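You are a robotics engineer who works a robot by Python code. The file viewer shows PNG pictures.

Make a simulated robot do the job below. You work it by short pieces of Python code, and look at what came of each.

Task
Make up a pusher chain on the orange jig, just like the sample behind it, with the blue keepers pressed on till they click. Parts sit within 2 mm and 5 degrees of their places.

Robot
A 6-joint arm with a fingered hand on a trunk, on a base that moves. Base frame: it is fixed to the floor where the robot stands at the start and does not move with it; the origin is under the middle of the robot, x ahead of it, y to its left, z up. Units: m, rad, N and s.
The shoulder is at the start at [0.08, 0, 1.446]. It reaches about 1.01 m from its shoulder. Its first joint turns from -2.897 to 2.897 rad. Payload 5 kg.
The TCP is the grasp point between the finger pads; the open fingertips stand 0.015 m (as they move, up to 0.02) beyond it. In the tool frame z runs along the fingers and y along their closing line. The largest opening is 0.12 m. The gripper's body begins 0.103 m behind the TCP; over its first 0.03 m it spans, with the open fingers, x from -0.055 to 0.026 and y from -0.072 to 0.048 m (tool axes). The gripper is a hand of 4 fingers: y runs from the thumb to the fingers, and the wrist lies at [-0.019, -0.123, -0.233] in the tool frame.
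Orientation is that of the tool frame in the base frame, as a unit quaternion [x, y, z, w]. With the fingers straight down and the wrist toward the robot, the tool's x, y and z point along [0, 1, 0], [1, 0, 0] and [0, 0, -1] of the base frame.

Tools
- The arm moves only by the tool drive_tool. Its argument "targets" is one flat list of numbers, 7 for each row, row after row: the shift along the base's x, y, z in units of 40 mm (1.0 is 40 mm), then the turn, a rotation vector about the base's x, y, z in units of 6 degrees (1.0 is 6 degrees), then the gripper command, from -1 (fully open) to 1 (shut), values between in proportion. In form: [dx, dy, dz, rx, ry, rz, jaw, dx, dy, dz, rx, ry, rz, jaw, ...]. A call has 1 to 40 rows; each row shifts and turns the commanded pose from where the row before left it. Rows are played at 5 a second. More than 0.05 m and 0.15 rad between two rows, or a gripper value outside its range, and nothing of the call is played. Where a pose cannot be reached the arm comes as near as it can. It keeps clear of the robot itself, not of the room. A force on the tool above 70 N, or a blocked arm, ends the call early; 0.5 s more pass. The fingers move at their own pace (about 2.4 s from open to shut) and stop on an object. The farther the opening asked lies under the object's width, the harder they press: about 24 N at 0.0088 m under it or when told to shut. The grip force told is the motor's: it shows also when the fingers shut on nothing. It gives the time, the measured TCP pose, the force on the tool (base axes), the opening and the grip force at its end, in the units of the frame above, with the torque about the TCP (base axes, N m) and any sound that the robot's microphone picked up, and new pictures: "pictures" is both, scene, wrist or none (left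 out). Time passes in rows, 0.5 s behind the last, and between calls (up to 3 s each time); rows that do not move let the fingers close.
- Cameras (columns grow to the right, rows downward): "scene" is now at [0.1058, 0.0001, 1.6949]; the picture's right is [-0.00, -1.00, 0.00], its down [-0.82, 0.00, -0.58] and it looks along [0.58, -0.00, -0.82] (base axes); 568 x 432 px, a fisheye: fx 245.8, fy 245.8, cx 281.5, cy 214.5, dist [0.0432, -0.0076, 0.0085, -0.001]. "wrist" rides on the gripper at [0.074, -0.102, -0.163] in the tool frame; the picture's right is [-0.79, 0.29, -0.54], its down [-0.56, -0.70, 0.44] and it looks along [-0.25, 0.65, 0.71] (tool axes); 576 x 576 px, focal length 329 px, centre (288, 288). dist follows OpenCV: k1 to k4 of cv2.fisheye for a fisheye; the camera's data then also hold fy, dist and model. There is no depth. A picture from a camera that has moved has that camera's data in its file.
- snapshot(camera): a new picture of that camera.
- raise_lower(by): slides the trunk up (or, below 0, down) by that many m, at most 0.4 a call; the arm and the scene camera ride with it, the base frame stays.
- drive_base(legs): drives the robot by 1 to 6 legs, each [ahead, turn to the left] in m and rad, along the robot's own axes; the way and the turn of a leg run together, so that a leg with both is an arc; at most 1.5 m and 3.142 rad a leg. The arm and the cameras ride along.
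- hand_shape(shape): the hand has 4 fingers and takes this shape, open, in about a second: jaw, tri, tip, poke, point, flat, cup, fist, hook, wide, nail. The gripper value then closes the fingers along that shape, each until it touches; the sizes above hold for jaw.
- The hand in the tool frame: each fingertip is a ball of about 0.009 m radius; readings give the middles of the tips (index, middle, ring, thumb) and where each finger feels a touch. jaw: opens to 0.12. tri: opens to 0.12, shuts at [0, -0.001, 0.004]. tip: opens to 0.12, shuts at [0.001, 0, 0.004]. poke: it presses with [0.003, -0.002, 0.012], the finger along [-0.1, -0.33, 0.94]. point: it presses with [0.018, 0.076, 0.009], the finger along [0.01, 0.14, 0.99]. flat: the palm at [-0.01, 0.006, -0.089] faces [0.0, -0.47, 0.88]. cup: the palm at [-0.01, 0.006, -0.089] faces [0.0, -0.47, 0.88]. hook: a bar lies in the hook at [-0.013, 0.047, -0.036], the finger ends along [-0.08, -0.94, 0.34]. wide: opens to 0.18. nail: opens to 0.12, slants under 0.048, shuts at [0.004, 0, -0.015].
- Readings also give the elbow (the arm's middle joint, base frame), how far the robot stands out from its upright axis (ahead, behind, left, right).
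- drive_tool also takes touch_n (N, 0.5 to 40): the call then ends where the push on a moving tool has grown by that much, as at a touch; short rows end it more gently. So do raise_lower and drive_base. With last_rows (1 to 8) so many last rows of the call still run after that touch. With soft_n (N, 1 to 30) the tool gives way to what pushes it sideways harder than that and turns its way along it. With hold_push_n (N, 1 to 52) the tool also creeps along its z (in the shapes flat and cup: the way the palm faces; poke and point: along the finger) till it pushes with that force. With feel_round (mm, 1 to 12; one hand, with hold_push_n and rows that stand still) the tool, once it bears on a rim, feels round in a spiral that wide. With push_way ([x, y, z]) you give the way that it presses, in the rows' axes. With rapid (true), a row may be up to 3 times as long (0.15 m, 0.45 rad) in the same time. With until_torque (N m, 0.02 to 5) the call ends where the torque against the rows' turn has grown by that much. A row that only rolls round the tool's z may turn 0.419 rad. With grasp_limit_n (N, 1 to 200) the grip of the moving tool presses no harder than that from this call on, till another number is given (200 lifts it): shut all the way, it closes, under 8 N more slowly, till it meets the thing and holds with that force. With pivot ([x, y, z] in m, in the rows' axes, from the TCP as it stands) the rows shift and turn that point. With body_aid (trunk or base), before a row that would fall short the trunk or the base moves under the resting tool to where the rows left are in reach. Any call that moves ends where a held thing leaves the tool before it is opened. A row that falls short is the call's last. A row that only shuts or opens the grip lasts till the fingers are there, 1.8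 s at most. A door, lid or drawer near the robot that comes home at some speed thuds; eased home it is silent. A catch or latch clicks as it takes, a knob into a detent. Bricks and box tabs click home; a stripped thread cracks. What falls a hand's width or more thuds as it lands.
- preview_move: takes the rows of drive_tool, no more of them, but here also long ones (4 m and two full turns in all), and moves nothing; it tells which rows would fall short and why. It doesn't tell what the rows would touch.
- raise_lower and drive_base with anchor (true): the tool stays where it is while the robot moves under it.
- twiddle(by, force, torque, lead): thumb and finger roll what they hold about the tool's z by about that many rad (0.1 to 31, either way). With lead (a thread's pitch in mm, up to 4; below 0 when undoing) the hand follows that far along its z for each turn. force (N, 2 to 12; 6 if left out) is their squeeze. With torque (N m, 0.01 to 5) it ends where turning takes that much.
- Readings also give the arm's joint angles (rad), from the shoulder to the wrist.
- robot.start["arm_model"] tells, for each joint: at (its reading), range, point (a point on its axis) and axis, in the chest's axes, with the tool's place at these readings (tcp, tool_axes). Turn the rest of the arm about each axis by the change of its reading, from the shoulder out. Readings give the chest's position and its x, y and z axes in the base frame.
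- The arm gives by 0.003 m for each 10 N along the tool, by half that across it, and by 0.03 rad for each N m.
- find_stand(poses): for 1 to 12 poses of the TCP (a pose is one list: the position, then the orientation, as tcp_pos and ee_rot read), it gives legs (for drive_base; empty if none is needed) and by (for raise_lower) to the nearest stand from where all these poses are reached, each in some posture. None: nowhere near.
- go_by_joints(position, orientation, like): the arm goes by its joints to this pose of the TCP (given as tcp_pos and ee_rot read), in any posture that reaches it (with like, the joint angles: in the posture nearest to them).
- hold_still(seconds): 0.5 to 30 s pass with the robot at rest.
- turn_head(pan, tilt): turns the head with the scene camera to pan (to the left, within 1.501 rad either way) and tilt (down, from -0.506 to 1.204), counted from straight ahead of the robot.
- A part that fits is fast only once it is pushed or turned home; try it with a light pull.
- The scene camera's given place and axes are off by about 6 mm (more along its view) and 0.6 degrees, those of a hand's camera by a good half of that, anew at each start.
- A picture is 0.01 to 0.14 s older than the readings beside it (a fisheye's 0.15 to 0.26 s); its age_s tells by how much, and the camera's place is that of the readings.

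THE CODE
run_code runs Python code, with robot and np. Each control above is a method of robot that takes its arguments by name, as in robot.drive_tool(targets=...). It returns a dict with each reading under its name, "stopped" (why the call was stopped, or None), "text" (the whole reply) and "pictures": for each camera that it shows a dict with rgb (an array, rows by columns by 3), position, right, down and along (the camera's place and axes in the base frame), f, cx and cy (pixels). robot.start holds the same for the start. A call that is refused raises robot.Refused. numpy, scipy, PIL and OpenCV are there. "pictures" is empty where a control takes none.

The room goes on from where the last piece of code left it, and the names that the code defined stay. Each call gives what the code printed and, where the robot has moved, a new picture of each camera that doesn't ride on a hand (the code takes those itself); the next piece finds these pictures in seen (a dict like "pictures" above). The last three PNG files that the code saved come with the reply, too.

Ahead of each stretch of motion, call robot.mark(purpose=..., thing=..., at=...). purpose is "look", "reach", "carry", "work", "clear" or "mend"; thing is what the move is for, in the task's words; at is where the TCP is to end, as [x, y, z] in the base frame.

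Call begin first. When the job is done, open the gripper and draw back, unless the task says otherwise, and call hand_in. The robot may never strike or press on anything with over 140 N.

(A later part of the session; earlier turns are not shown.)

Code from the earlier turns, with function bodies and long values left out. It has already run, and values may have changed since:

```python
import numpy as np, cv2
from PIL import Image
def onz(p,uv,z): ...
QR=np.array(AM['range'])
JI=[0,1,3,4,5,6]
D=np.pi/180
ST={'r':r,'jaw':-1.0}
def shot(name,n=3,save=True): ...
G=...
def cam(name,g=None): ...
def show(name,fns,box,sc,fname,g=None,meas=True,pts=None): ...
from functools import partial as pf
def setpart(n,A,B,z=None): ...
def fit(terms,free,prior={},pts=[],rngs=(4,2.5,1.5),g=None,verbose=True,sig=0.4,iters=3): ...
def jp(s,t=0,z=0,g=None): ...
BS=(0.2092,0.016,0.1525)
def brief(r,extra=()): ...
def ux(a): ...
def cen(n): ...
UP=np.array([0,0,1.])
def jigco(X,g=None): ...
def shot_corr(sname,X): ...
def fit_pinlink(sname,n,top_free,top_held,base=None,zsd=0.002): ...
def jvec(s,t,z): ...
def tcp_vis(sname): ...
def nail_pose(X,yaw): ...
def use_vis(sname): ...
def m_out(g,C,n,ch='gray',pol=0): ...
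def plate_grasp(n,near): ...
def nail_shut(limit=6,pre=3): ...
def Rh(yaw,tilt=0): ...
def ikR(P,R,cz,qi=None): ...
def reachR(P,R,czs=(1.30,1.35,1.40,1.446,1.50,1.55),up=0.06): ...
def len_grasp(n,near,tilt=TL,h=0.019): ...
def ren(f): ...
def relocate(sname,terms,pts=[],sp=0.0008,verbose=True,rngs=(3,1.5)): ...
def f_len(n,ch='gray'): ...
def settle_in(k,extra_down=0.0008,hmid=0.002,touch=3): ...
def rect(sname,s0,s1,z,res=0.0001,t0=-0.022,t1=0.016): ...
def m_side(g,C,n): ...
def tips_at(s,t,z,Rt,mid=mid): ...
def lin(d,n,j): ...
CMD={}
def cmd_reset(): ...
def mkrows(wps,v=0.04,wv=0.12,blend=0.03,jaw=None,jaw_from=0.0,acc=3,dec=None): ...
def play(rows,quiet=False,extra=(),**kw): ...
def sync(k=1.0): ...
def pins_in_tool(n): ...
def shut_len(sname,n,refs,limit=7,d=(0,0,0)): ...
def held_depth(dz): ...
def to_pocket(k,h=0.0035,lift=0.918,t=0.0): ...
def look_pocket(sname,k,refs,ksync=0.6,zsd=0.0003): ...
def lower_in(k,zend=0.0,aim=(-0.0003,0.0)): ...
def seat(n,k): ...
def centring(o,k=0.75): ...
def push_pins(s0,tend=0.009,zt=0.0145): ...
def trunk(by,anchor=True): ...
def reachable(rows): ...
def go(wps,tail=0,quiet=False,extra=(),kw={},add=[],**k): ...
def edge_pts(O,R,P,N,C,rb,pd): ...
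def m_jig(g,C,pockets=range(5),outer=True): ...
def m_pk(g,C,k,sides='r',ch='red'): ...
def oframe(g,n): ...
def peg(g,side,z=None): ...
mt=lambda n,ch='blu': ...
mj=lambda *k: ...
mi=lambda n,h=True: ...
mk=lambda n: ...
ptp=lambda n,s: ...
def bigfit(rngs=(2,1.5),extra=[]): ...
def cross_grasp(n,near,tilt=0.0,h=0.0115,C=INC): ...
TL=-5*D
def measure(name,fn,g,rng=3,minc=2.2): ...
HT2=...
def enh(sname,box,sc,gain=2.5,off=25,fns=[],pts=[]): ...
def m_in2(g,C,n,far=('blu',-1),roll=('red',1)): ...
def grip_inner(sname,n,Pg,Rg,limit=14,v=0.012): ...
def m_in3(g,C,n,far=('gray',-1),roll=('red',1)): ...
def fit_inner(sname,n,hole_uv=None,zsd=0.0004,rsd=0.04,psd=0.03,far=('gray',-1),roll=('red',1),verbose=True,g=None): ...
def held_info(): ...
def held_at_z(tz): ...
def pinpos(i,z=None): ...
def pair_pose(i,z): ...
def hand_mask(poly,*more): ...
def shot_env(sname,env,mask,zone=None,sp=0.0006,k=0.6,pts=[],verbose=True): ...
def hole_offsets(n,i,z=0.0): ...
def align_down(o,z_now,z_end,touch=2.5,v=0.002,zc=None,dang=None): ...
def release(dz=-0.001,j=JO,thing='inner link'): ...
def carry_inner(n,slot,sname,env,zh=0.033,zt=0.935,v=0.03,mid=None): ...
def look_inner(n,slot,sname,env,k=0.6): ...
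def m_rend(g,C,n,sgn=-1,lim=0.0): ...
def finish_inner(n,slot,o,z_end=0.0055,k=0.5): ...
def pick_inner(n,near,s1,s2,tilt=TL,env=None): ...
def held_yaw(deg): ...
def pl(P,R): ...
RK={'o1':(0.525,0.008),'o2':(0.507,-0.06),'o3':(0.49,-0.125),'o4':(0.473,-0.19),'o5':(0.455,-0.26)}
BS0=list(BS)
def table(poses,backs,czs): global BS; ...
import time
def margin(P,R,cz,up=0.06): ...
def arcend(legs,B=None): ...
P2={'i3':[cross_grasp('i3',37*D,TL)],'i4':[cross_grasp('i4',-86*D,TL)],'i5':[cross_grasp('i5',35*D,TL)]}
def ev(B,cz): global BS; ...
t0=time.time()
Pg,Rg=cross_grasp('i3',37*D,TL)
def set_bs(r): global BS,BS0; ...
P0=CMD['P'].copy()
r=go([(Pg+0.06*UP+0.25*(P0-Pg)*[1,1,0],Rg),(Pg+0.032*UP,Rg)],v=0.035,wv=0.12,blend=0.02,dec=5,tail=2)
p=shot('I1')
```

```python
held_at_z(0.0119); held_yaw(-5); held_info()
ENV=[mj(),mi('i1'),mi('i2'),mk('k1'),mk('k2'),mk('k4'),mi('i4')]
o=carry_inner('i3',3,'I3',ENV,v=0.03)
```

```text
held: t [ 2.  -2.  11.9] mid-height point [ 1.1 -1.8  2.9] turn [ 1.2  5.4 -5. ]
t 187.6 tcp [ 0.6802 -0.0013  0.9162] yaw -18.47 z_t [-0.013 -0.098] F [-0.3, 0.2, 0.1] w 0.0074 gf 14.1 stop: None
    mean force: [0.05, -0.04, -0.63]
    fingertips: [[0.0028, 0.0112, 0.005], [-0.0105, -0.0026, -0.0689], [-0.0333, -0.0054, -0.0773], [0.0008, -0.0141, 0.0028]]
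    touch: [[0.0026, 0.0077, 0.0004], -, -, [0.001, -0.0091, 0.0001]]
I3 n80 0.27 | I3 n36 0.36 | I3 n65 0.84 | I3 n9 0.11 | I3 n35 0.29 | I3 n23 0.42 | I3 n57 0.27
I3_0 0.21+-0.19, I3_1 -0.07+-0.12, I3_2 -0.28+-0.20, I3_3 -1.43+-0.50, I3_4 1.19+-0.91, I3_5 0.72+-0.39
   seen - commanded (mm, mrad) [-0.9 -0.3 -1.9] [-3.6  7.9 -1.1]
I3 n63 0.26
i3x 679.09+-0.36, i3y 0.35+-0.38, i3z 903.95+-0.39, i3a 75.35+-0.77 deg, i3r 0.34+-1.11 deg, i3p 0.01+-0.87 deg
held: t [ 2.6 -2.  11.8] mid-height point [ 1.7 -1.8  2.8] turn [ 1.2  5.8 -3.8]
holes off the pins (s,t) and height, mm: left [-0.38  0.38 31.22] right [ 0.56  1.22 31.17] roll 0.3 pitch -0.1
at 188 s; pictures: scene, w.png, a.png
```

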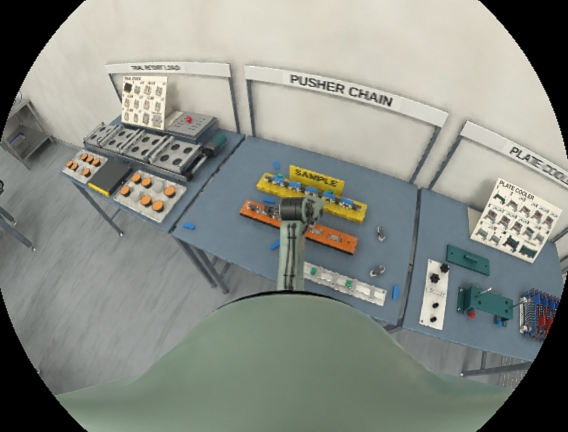

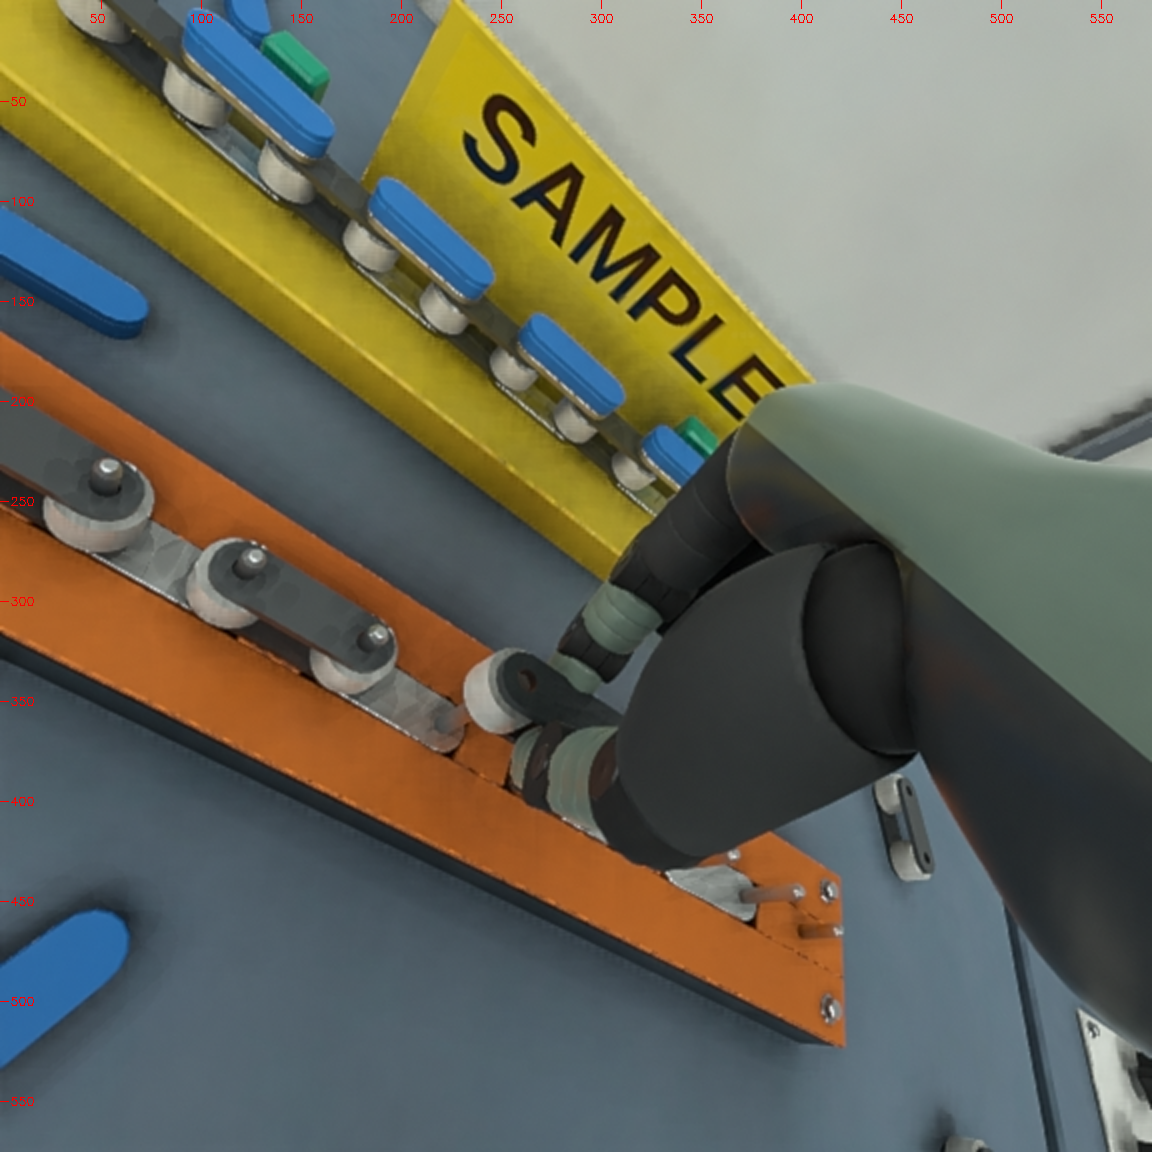

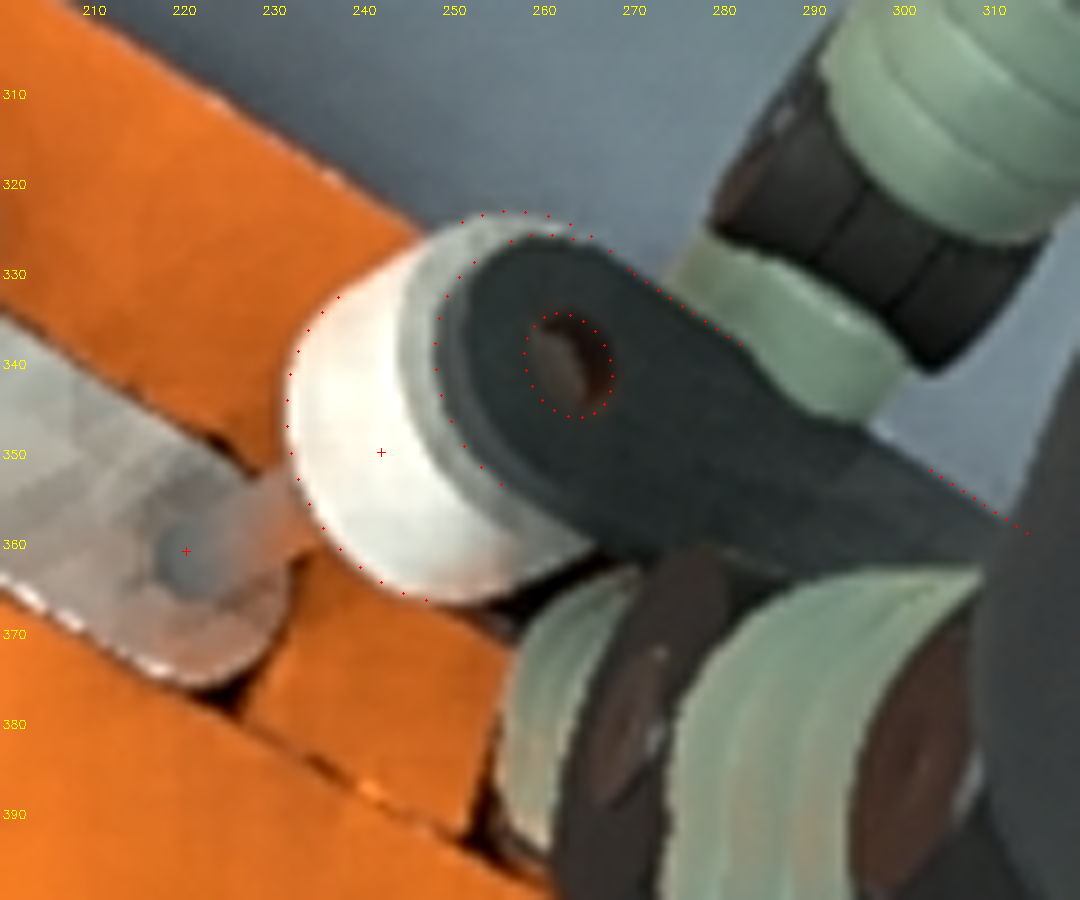

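```python
def refit_q(sname,k):
    n='q%d'%k; fq=pf(m_rend,n=n)
    fit([(sname,fq)],[n+'x',n+'y',n+'a'],{n+'a':(G['ja'],0.01),n+'x':(G[n+'x'],0.001),n+'y':(G[n+'y'],0.001)},rngs=(2,1.5)); print(n,jigco(cen(n))*1e3)
def refit_i(sname,n,slot):
    fit([(sname,mi(n))],[n+'x',n+'y',n+'a',n+'z'],{n+'z':(G['jz'],0.0005)},rngs=(2,1.5)); hole_offsets(n,2*slot)
refit_i('I3','i2',2); refit_q('I3',2); o=hole_offsets('i3',6)
r=align_down(o-[0,0.0001,0],0.0312,0.022,touch=3.0,v=0.0025,zc=0.030,dang=0.8*D)
o=look_inner('i3',3,'I4',ENV,k=0.3)
```

```text
I3 n66 0.28
i2x 700.31+-0.19, i2y 73.16+-0.11, i2a 75.41+-0.27 deg, i2z 872.87+-0.38
holes off the pins (s,t) and height, mm: left [ 0.12 -0.43  0.09] right [-0.79 -0.76  0.09] roll 0.0 pitch 0.0
I3 n26 0.28
q2x 689.08+-0.17, q2y 36.78+-0.25, q2a 74.82+-0.52 deg
q2 [ -0.4853   0.365  -22.574 ]
holes off the pins (s,t) and height, mm: left [ 0.36  0.3  31.22] right [ 0.56  1.22 31.17] roll 0.3 pitch -0.1
t 188.9 tcp [ 0.6802 -0.0023  0.9072] yaw -17.39 z_t [-0.01  -0.098] F [0.0, 0.7, 0.0] w 0.0074 gf 14.1 stop: None
    fingertips: [[0.0028, 0.0112, 0.005], [-0.0105, -0.0026, -0.0689], [-0.0333, -0.0054, -0.0773], [0.0009, -0.0144, 0.0031]]
    touch: [[0.0022, 0.0083, 0.0012], -, -, [0.0016, -0.0095, 0.0003]]
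I4 n80 0.22 | I4 n36 0.45 | I4 n64 0.54 | I4 n2 0.59 | I4 n37 0.43 | I4 n21 0.41 | I4 n69 0.29
I4_0 1.12+-0.18, I4_1 0.14+-0.11, I4_2 -1.08+-0.20, I4_3 -2.16+-0.48, I4_4 1.23+-0.92, I4_5 -2.15+-0.39
   seen - commanded (mm, mrad) [ 0.  -0.5 -0.5] [-1.5  2.4  1.5]
I4 n61 0.21
i3x 679.67+-0.36, i3y -0.57+-0.37, i3z 894.26+-0.38, i3a 75.63+-0.78 deg, i3r 0.05+-1.12 deg, i3p -0.30+-0.88 deg
held: t [ 2.8 -2.  11.7] mid-height point [ 1.9 -1.9  2.7] turn [ 0.9  6.1 -3.2]
holes off the pins (s,t) and height, mm: left [-0.38 -0.41 21.64] right [-0.19  0.32 21.4 ] roll -0.0 pitch -0.4
at 189 s; pictures: scene, w.png, a.png
```

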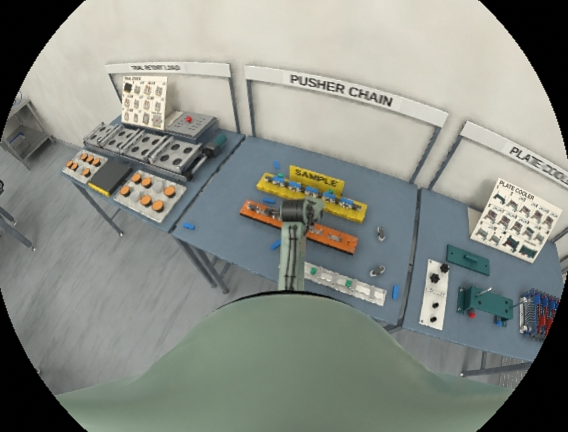

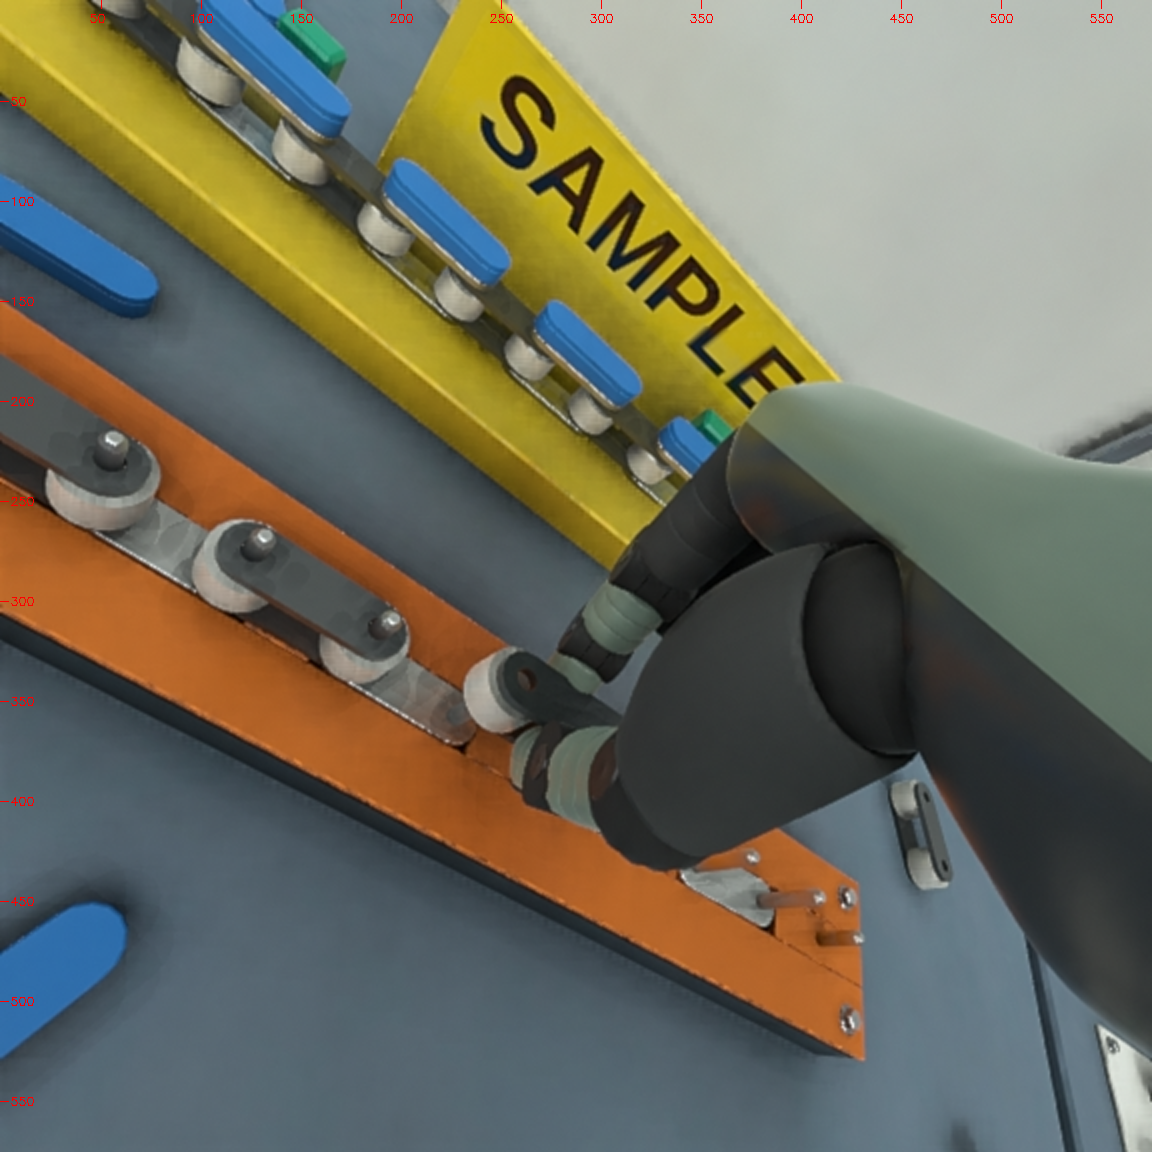

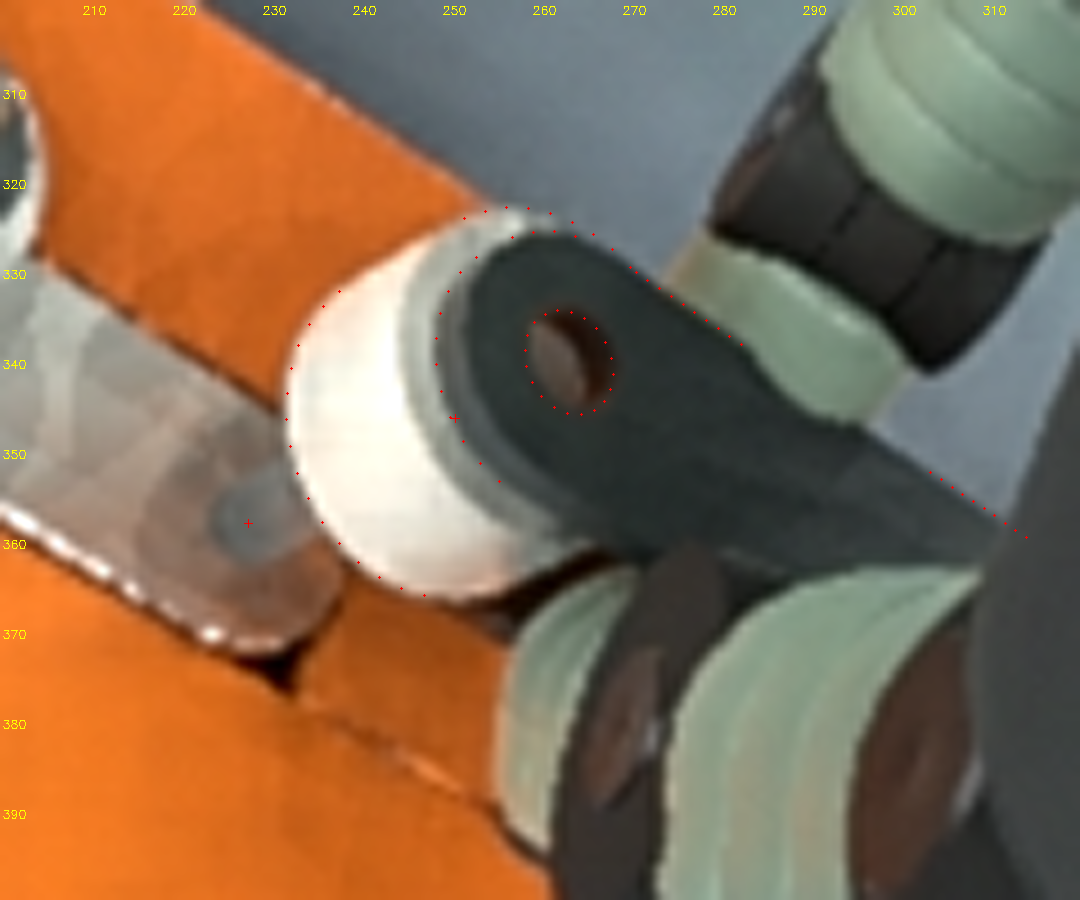

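```python
if finish_inner('i3',3,o):
    r=trunk(0.06,anchor=False)
    Pg,Rg=cross_grasp('i4',-86*D,TL); P0=CMD['P'].copy()
    robot.mark(purpose='reach',thing='inner link',at=[float(x) for x in Pg])
    r=go([(Pg+0.065*UP+0.2*(P0-Pg)*[1,1,0],Rg),(Pg+0.032*UP,Rg)],v=0.035,wv=0.12,blend=0.02,dec=5,tail=2)
    p=shot('J1'); p['mask']=HT2
```

```text
t 190.3 tcp [ 0.6827 -0.0014  0.8892] yaw -17.38 z_t [-0.012 -0.099] F [-0.2, -0.3, 0.3] w 0.0075 gf 14.5 stop: None
    touch: [[0.003, 0.0074, 0.0013], -, -, [0.0015, -0.0082, -0.0005]]
link height 0.004503312063223075
t 191.8 tcp [ 0.683  -0.0015  0.8896] yaw -17.39 z_t [-0.011 -0.099] F [0.1, -0.6, 0.4] w 0.037 gf 0.1 stop: None
    mean force: [-0.42, -0.06, -0.27]
t 193.1 tcp [ 0.6807 -0.0015  0.9489] yaw -17.55 z_t [-0.013 -0.098] F [0.2, 0.0, -0.3] w 0.037 gf 0.0 stop: None
    joint angles: [0.075, 0.11, 0.0, 1.826, -0.316, -1.34, 0.328]
    chest position: [0.0681, -0.0064, 1.4959]
t 196.9 tcp [ 0.7004 -0.3053  0.8998] yaw -86.23 z_t [-0.081 -0.01 ] F [0.1, 0.3, 0.4] w 0.037 gf 0.0 stop: None
    mean force: [0.14, -0.3, 0.16]
at 197 s; pictures: scene, w.png
```

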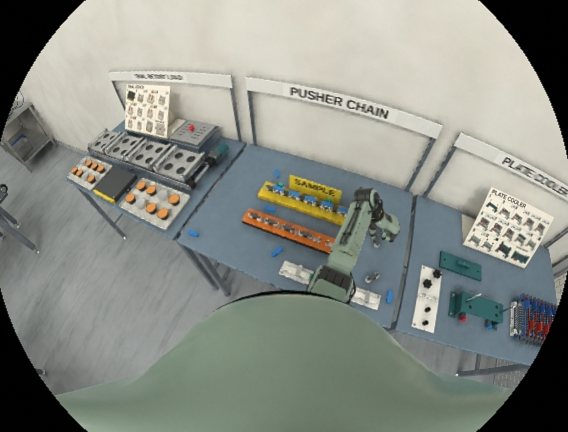

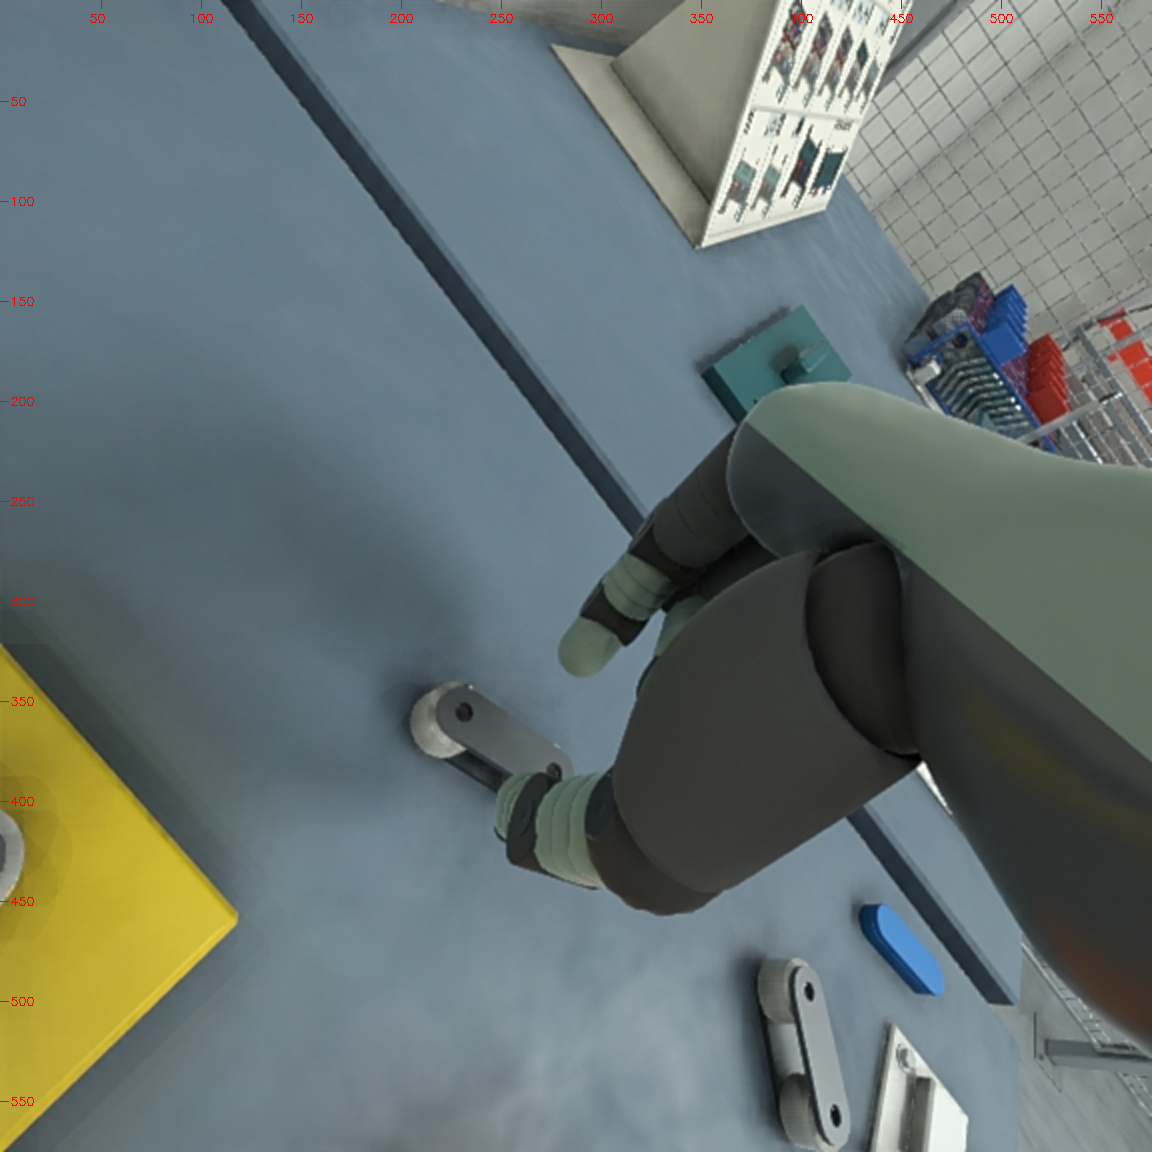

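```python
c=cam('J1')
setpart('i5',onz(c,(404.3,495.5),G['zb']+G['HI']),onz(c,(417.5,557.5),G['zb']+G['HI'])); print(cen('i5'),G['i5a']/D)
setpart('k5',onz(c,(441,459),G['zb']+G['HK']),onz(c,(465,489),G['zb']+G['HK'])); print(cen('k5'),G['k5a']/D)
fit([('J1',mk('k5'))],['k5x','k5y','k5a'],{},rngs=(5,3,1.5))
fit([('J1',mi('i5'))],['i5x','i5y','i5a'],{},rngs=(2,1.5))
Image.fromarray(show('J1',[mi('i5'),mk('k5')],(360,440,490,576),6,None)).save('a.png')
pick_inner('i4',-86*D,'J1','J2')
```

```text
[ 0.5324 -0.2803  0.8502] 121.41105829366442
[ 0.4628 -0.3497  0.8502] 166.3732738227291
J1 n52 0.09
k5x 459.20+-0.32, k5y -351.42+-0.18, k5a 170.43+-0.73 deg
J1 n74 0.42
i5x 532.94+-0.16, i5y -280.24+-0.14, i5a 121.49+-0.49 deg
   seen - commanded (mm, mrad) [-0.4 -0.1  1.5] [-4.6 -6.4  2.3]
J1 n42 0.27
i4x 700.95+-0.14, i4y -304.14+-0.32, i4a 4.27+-0.98 deg
moved [-0.3546  0.1876  0.    ]
t 200.0 tcp [ 0.7009 -0.3059  0.8675] yaw -85.78 z_t [-0.082 -0.01 ] F [0.1, -0.1, -0.4] w 0.0113 gf 13.8 stop: None
    fingertips: [[0.0023, 0.01, 0.0046], [-0.0126, -0.0041, -0.0631], [-0.0325, -0.0083, -0.0717], [-0.0011, -0.0173, 0.0017]]
    touch: [[0.003, 0.0053, 0.0009], -, -, [-0.0008, -0.012, -0.0012]]
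   seen - commanded (mm, mrad) [ 0.5 -0.9  1.3] [-3.8 -5.3 -0.7]
J2 n69 0.42
i4x 701.37+-0.38, i4y -302.59+-0.64, i4z 854.61+-0.85, i4a 11.86+-0.78 deg, i4r 1.65+-1.17 deg, i4p -0.46+-0.89 deg
held: t [ 2.  -3.9 12.1] mid-height point [ 1.2 -3.5  3.1] turn [ 2.3  5.  -7.8]
at 200 s; pictures: scene, a.png, b.png
```

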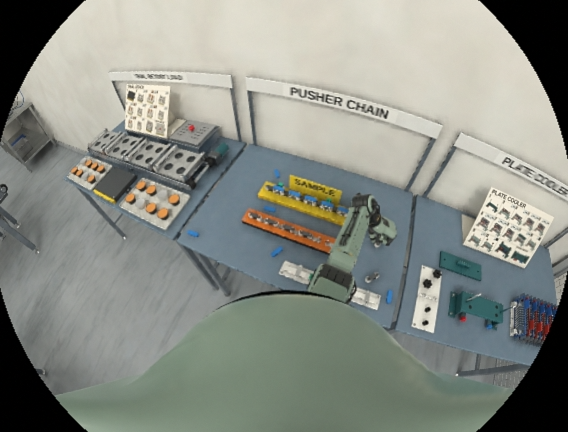

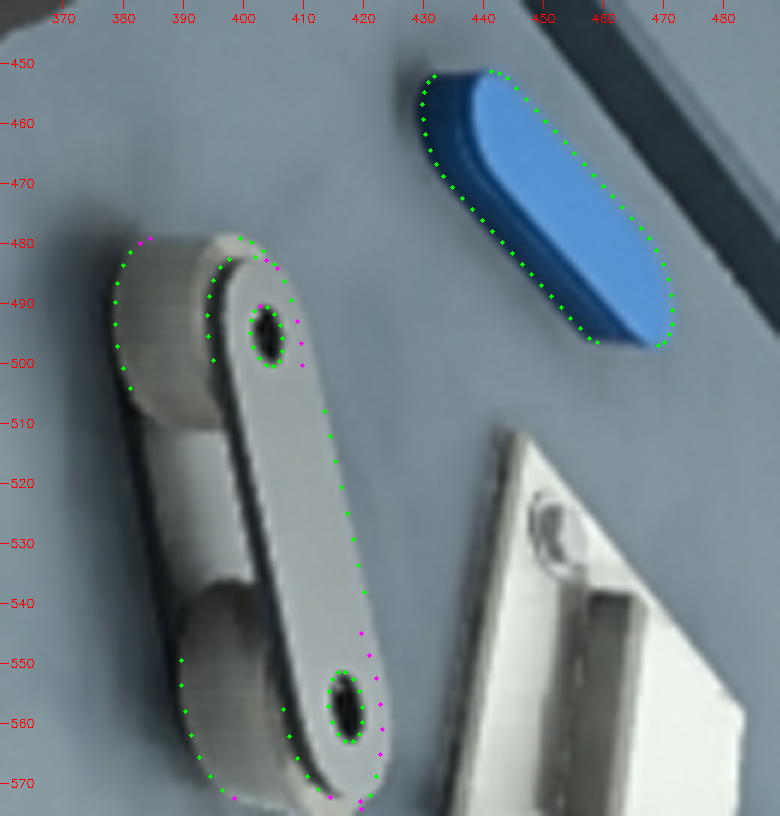

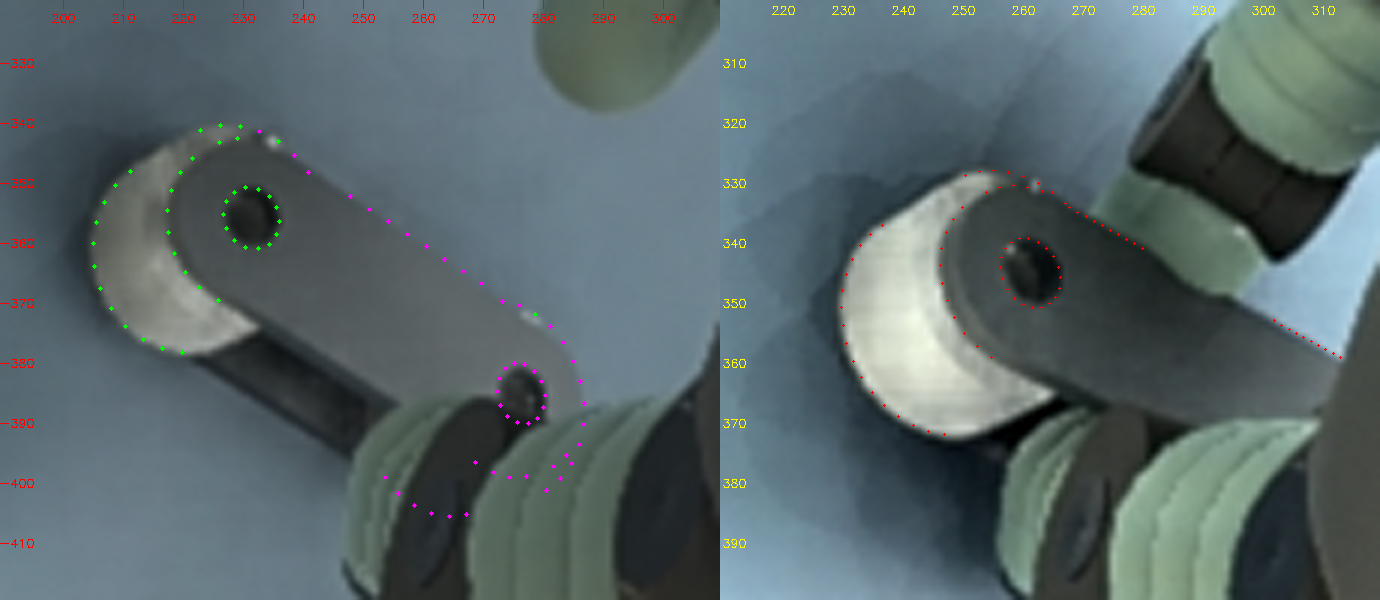

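```python
held_at_z(0.0119); held_yaw(-5); held_info()
ENV=[mj(),mi('i2'),mi('i3'),mi('i5'),mk('k5')]
o=carry_inner('i4',4,'J3',ENV,v=0.03)
```

```text
held: t [ 2.  -4.  11.9] mid-height point [ 1.3 -3.6  2.9] turn [ 2.3  5.  -5. ]
t 204.1 tcp [ 0.6633 -0.0753  0.9183] yaw -21.43 z_t [ 0.005 -0.097] F [-0.4, 0.2, 0.1] w 0.0092 gf 13.5 stop: None
    mean force: [0.24, -0.63, -0.4]
    fingertips: [[0.0034, 0.0091, 0.0043], [-0.012, -0.0023, -0.0694], [-0.0337, -0.0054, -0.0791], [0.0018, -0.0158, 0.0033]]
    touch: [[0.0031, 0.0062, 0.0011], -, -, [0.0018, -0.0107, 0.0002]]
J3 n58 0.32 | J3 n20 0.78 | J3 n44 0.77 | J3 n27 1.43 | J3 n0 -1.00
J3_0 0.12+-0.27, J3_1 -0.35+-0.21, J3_2 -0.84+-0.28, J3_3 -0.02+-0.95, J3_4 0.25+-1.20, J3_5 -2.20+-0.73
   seen - commanded (mm, mrad) [ 0.1  0.1 -0.5] [-1.5  5.1 -2. ]
J3 n58 0.21
i4x 661.11+-0.37, i4y -72.65+-0.37, i4z 905.32+-0.39, i4a 70.68+-0.82 deg, i4r -1.13+-1.13 deg, i4p -0.42+-0.88 deg
held: t [ 3.4 -3.5 11.7] mid-height point [ 2.5 -3.3  2.8] turn [ 0.6  5.8 -2.3]
holes off the pins (s,t) and height, mm: left [ 1.6  -1.71 32.8 ] right [ 1.08  0.13 32.37] roll -1.6 pitch -0.7
at 204 s; pictures: scene, w.png, a.png
```

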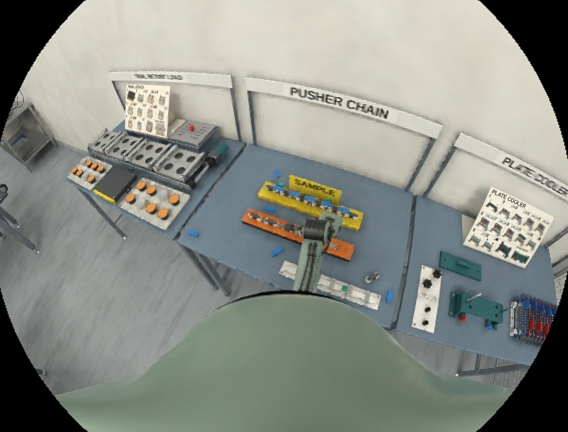

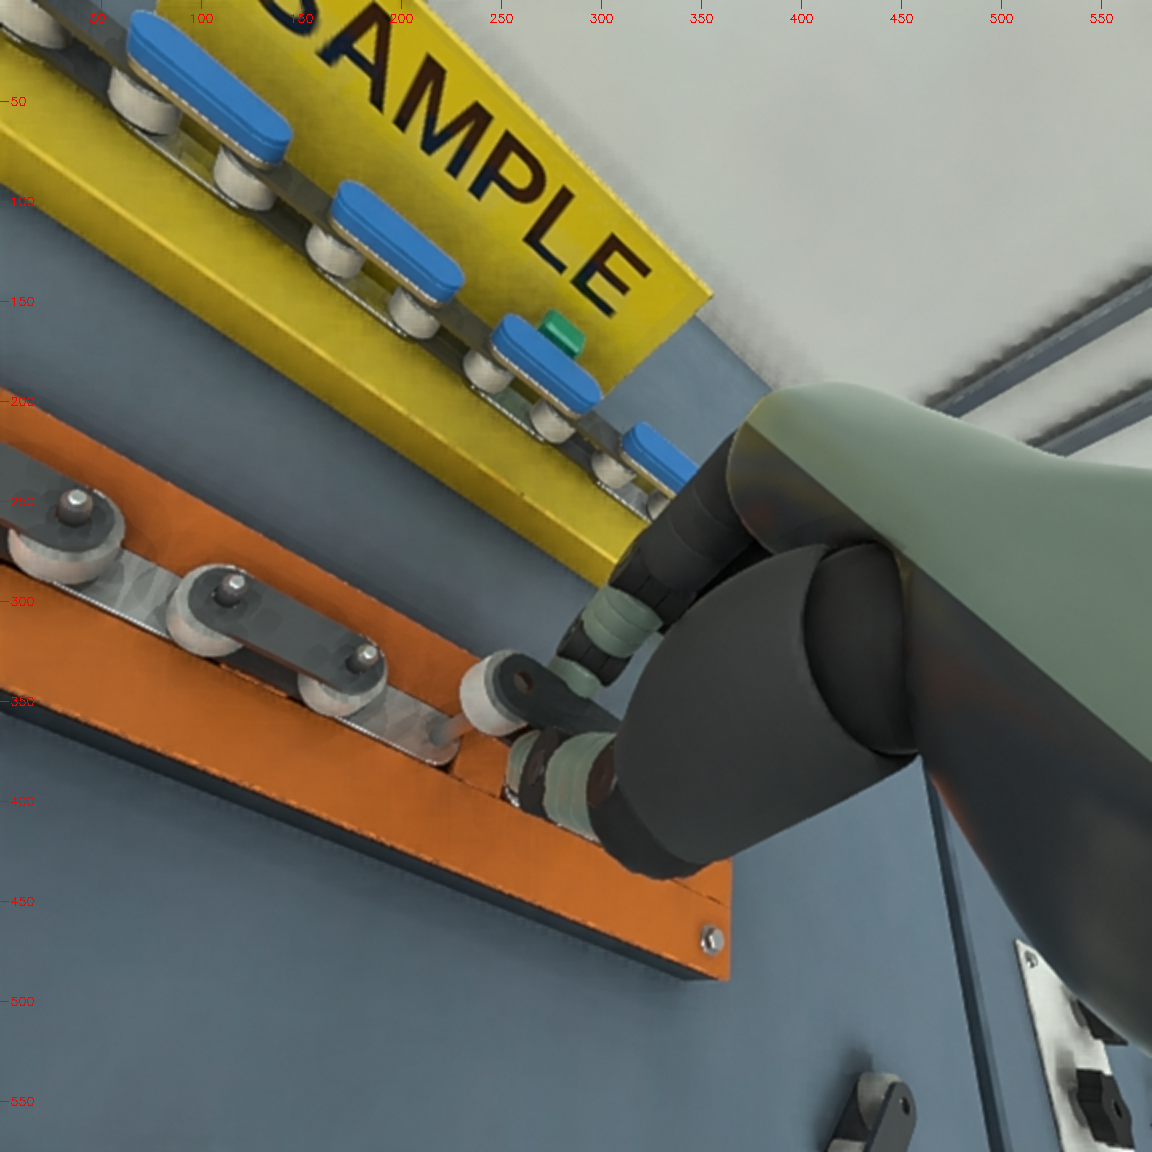

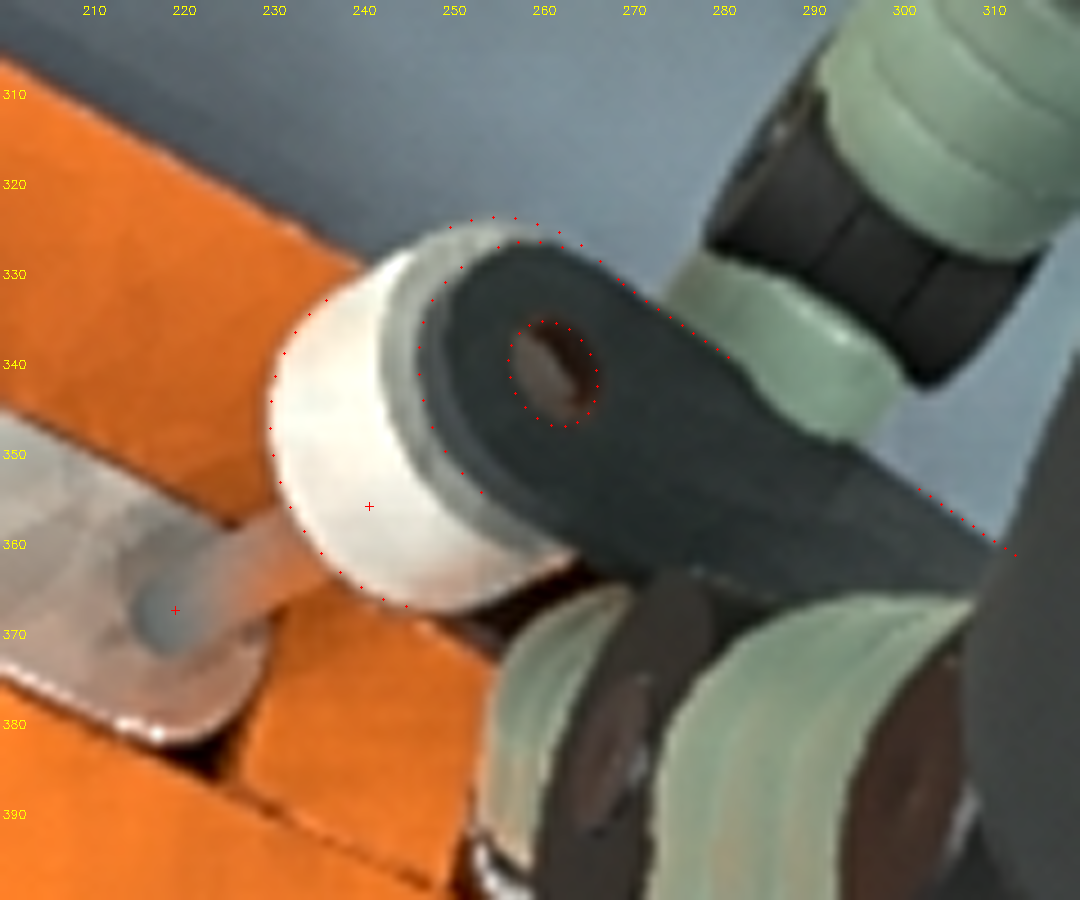

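```python
print([(round(G['q%da'%k]/D,2),(jigco(cen('q%d'%k))*1e3).round(2)[:2]) for k in range(5)])
ENV=[mj(),mi('i2'),pf(m_rend,n='q2')]
refit_i('J3','i3',3); refit_q('J3',3); o=hole_offsets('i4',8)
print(jigco(pinpos(8,0))*1e3,jigco(pinpos(9,0))*1e3,jigco(pinpos(10,0))*1e3,jigco(pinpos(11,0))*1e3)
Image.fromarray(show('J3',[mj(),mi('i3'),pf(m_rend,n='q3'),mi('i5')],(0,200,480,576),3,None)).save('b.png')
```

```text
[(np.float64(75.05), array([152.44,  -0.13])), (np.float64(75.67), array([75.54, -0.35])), (np.float64(74.82), array([-0.49,  0.37])), (np.float64(74.91), array([-76.88,  -0.65])), (np.float64(76.52), array([-152.45,   -0.1 ]))]
J3 n67 0.36
i3x 680.35+-0.18, i3y -0.30+-0.11, i3a 74.97+-0.28 deg, i3z 873.10+-0.39
holes off the pins (s,t) and height, mm: left [ 0.02 -1.24  0.32] right [ 0.21 -0.04  0.32] roll 0.0 pitch 0.0
J3 n25 0.23
q3x 669.94+-0.17, q3y -36.97+-0.25, q3a 74.99+-0.51 deg
q3 [-76.6801  -0.1595 -22.574 ]
holes off the pins (s,t) and height, mm: left [ 1.4  -2.18 32.8 ] right [ 1.08  0.13 32.37] roll -1.6 pitch -0.7
[-95.7301  -0.1357   0.    ] [-133.4074    0.3851    0.    ] [-171.4949   -0.5879    0.    ] [-210.124    -0.1461    0.    ]
at 204 s; pictures: b.png
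```

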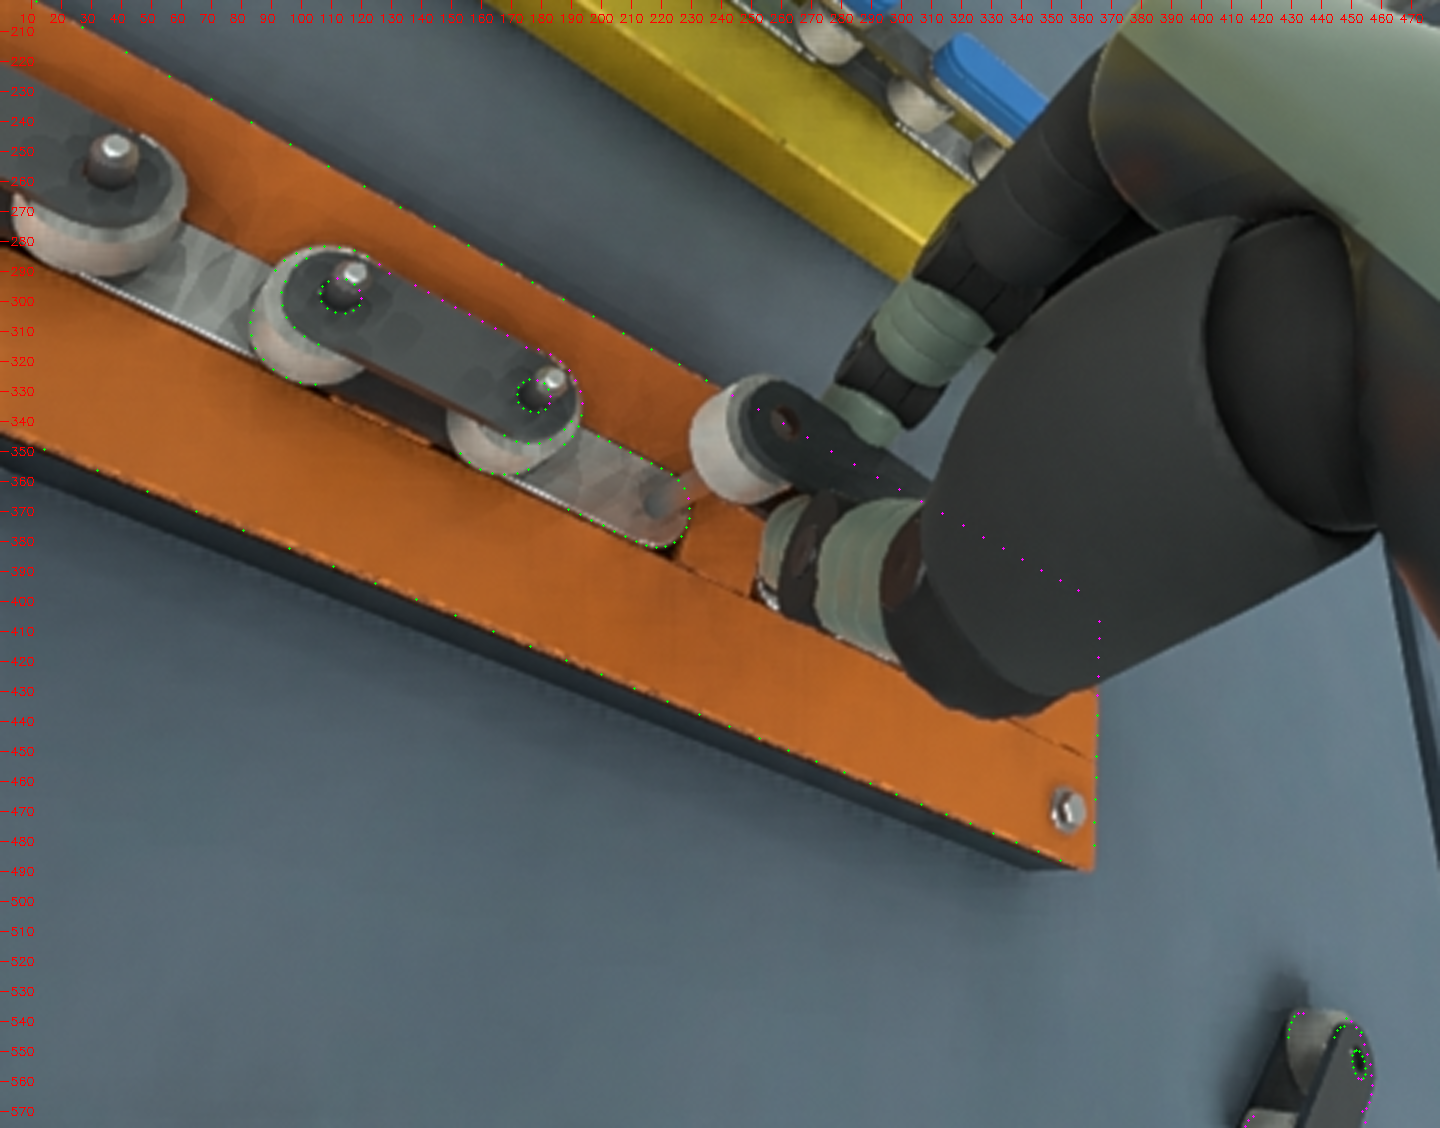

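```python
CMD['R']=CMD['R']
o=np.array([[0.0015,-0.0019,0.0326],[0.0011,0.0003,0.0326]])
r=align_down(o,0.0326,0.022,touch=3.0,v=0.002,zc=0.031,dang=3.3*D)
ENV=[mj(),mi('i3'),pf(m_rend,n='q3')]
o=look_inner('i4',4,'J4',ENV,k=0.3)
```

```text
t 206.3 tcp [ 0.6629 -0.0775  0.9064] yaw -18.43 z_t [ 0.017 -0.096] F [0.1, 0.5, -0.2] w 0.0095 gf 14.1 stop: None
    fingertips: [[0.003, 0.0092, 0.0045], [-0.012, -0.0023, -0.0694], [-0.0337, -0.0054, -0.0791], [0.0015, -0.0158, 0.0032]]
    touch: [[0.0029, 0.0059, 0.001], -, -, [0.0023, -0.0111, -0.0005]]
J4 n60 0.26 | J4 n70 0.46 | J4 n20 0.21
J4_0 -0.35+-0.26, J4_1 0.40+-0.23, J4_2 -0.11+-0.27, J4_3 -0.17+-1.06, J4_4 -0.22+-1.24, J4_5 1.40+-0.86
   seen - commanded (mm, mrad) [ 0.5 -0.3 -0.5] [ 0.  -4.9 -2.2]
J4 n58 0.21
i4x 660.46+-0.39, i4y -74.06+-0.37, i4z 894.29+-0.39, i4a 73.37+-0.84 deg, i4r -2.06+-1.12 deg, i4p -0.91+-0.86 deg
held: t [ 3.1 -3.6 11.6] mid-height point [ 2.2 -3.6  2.7] turn [ 0.5  5.9 -1.6]
holes off the pins (s,t) and height, mm: left [-0.17 -0.96 21.86] right [-0.57 -0.37 21.24] roll -2.1 pitch -0.9
at 206 s; pictures: scene, w.png, a.png
```

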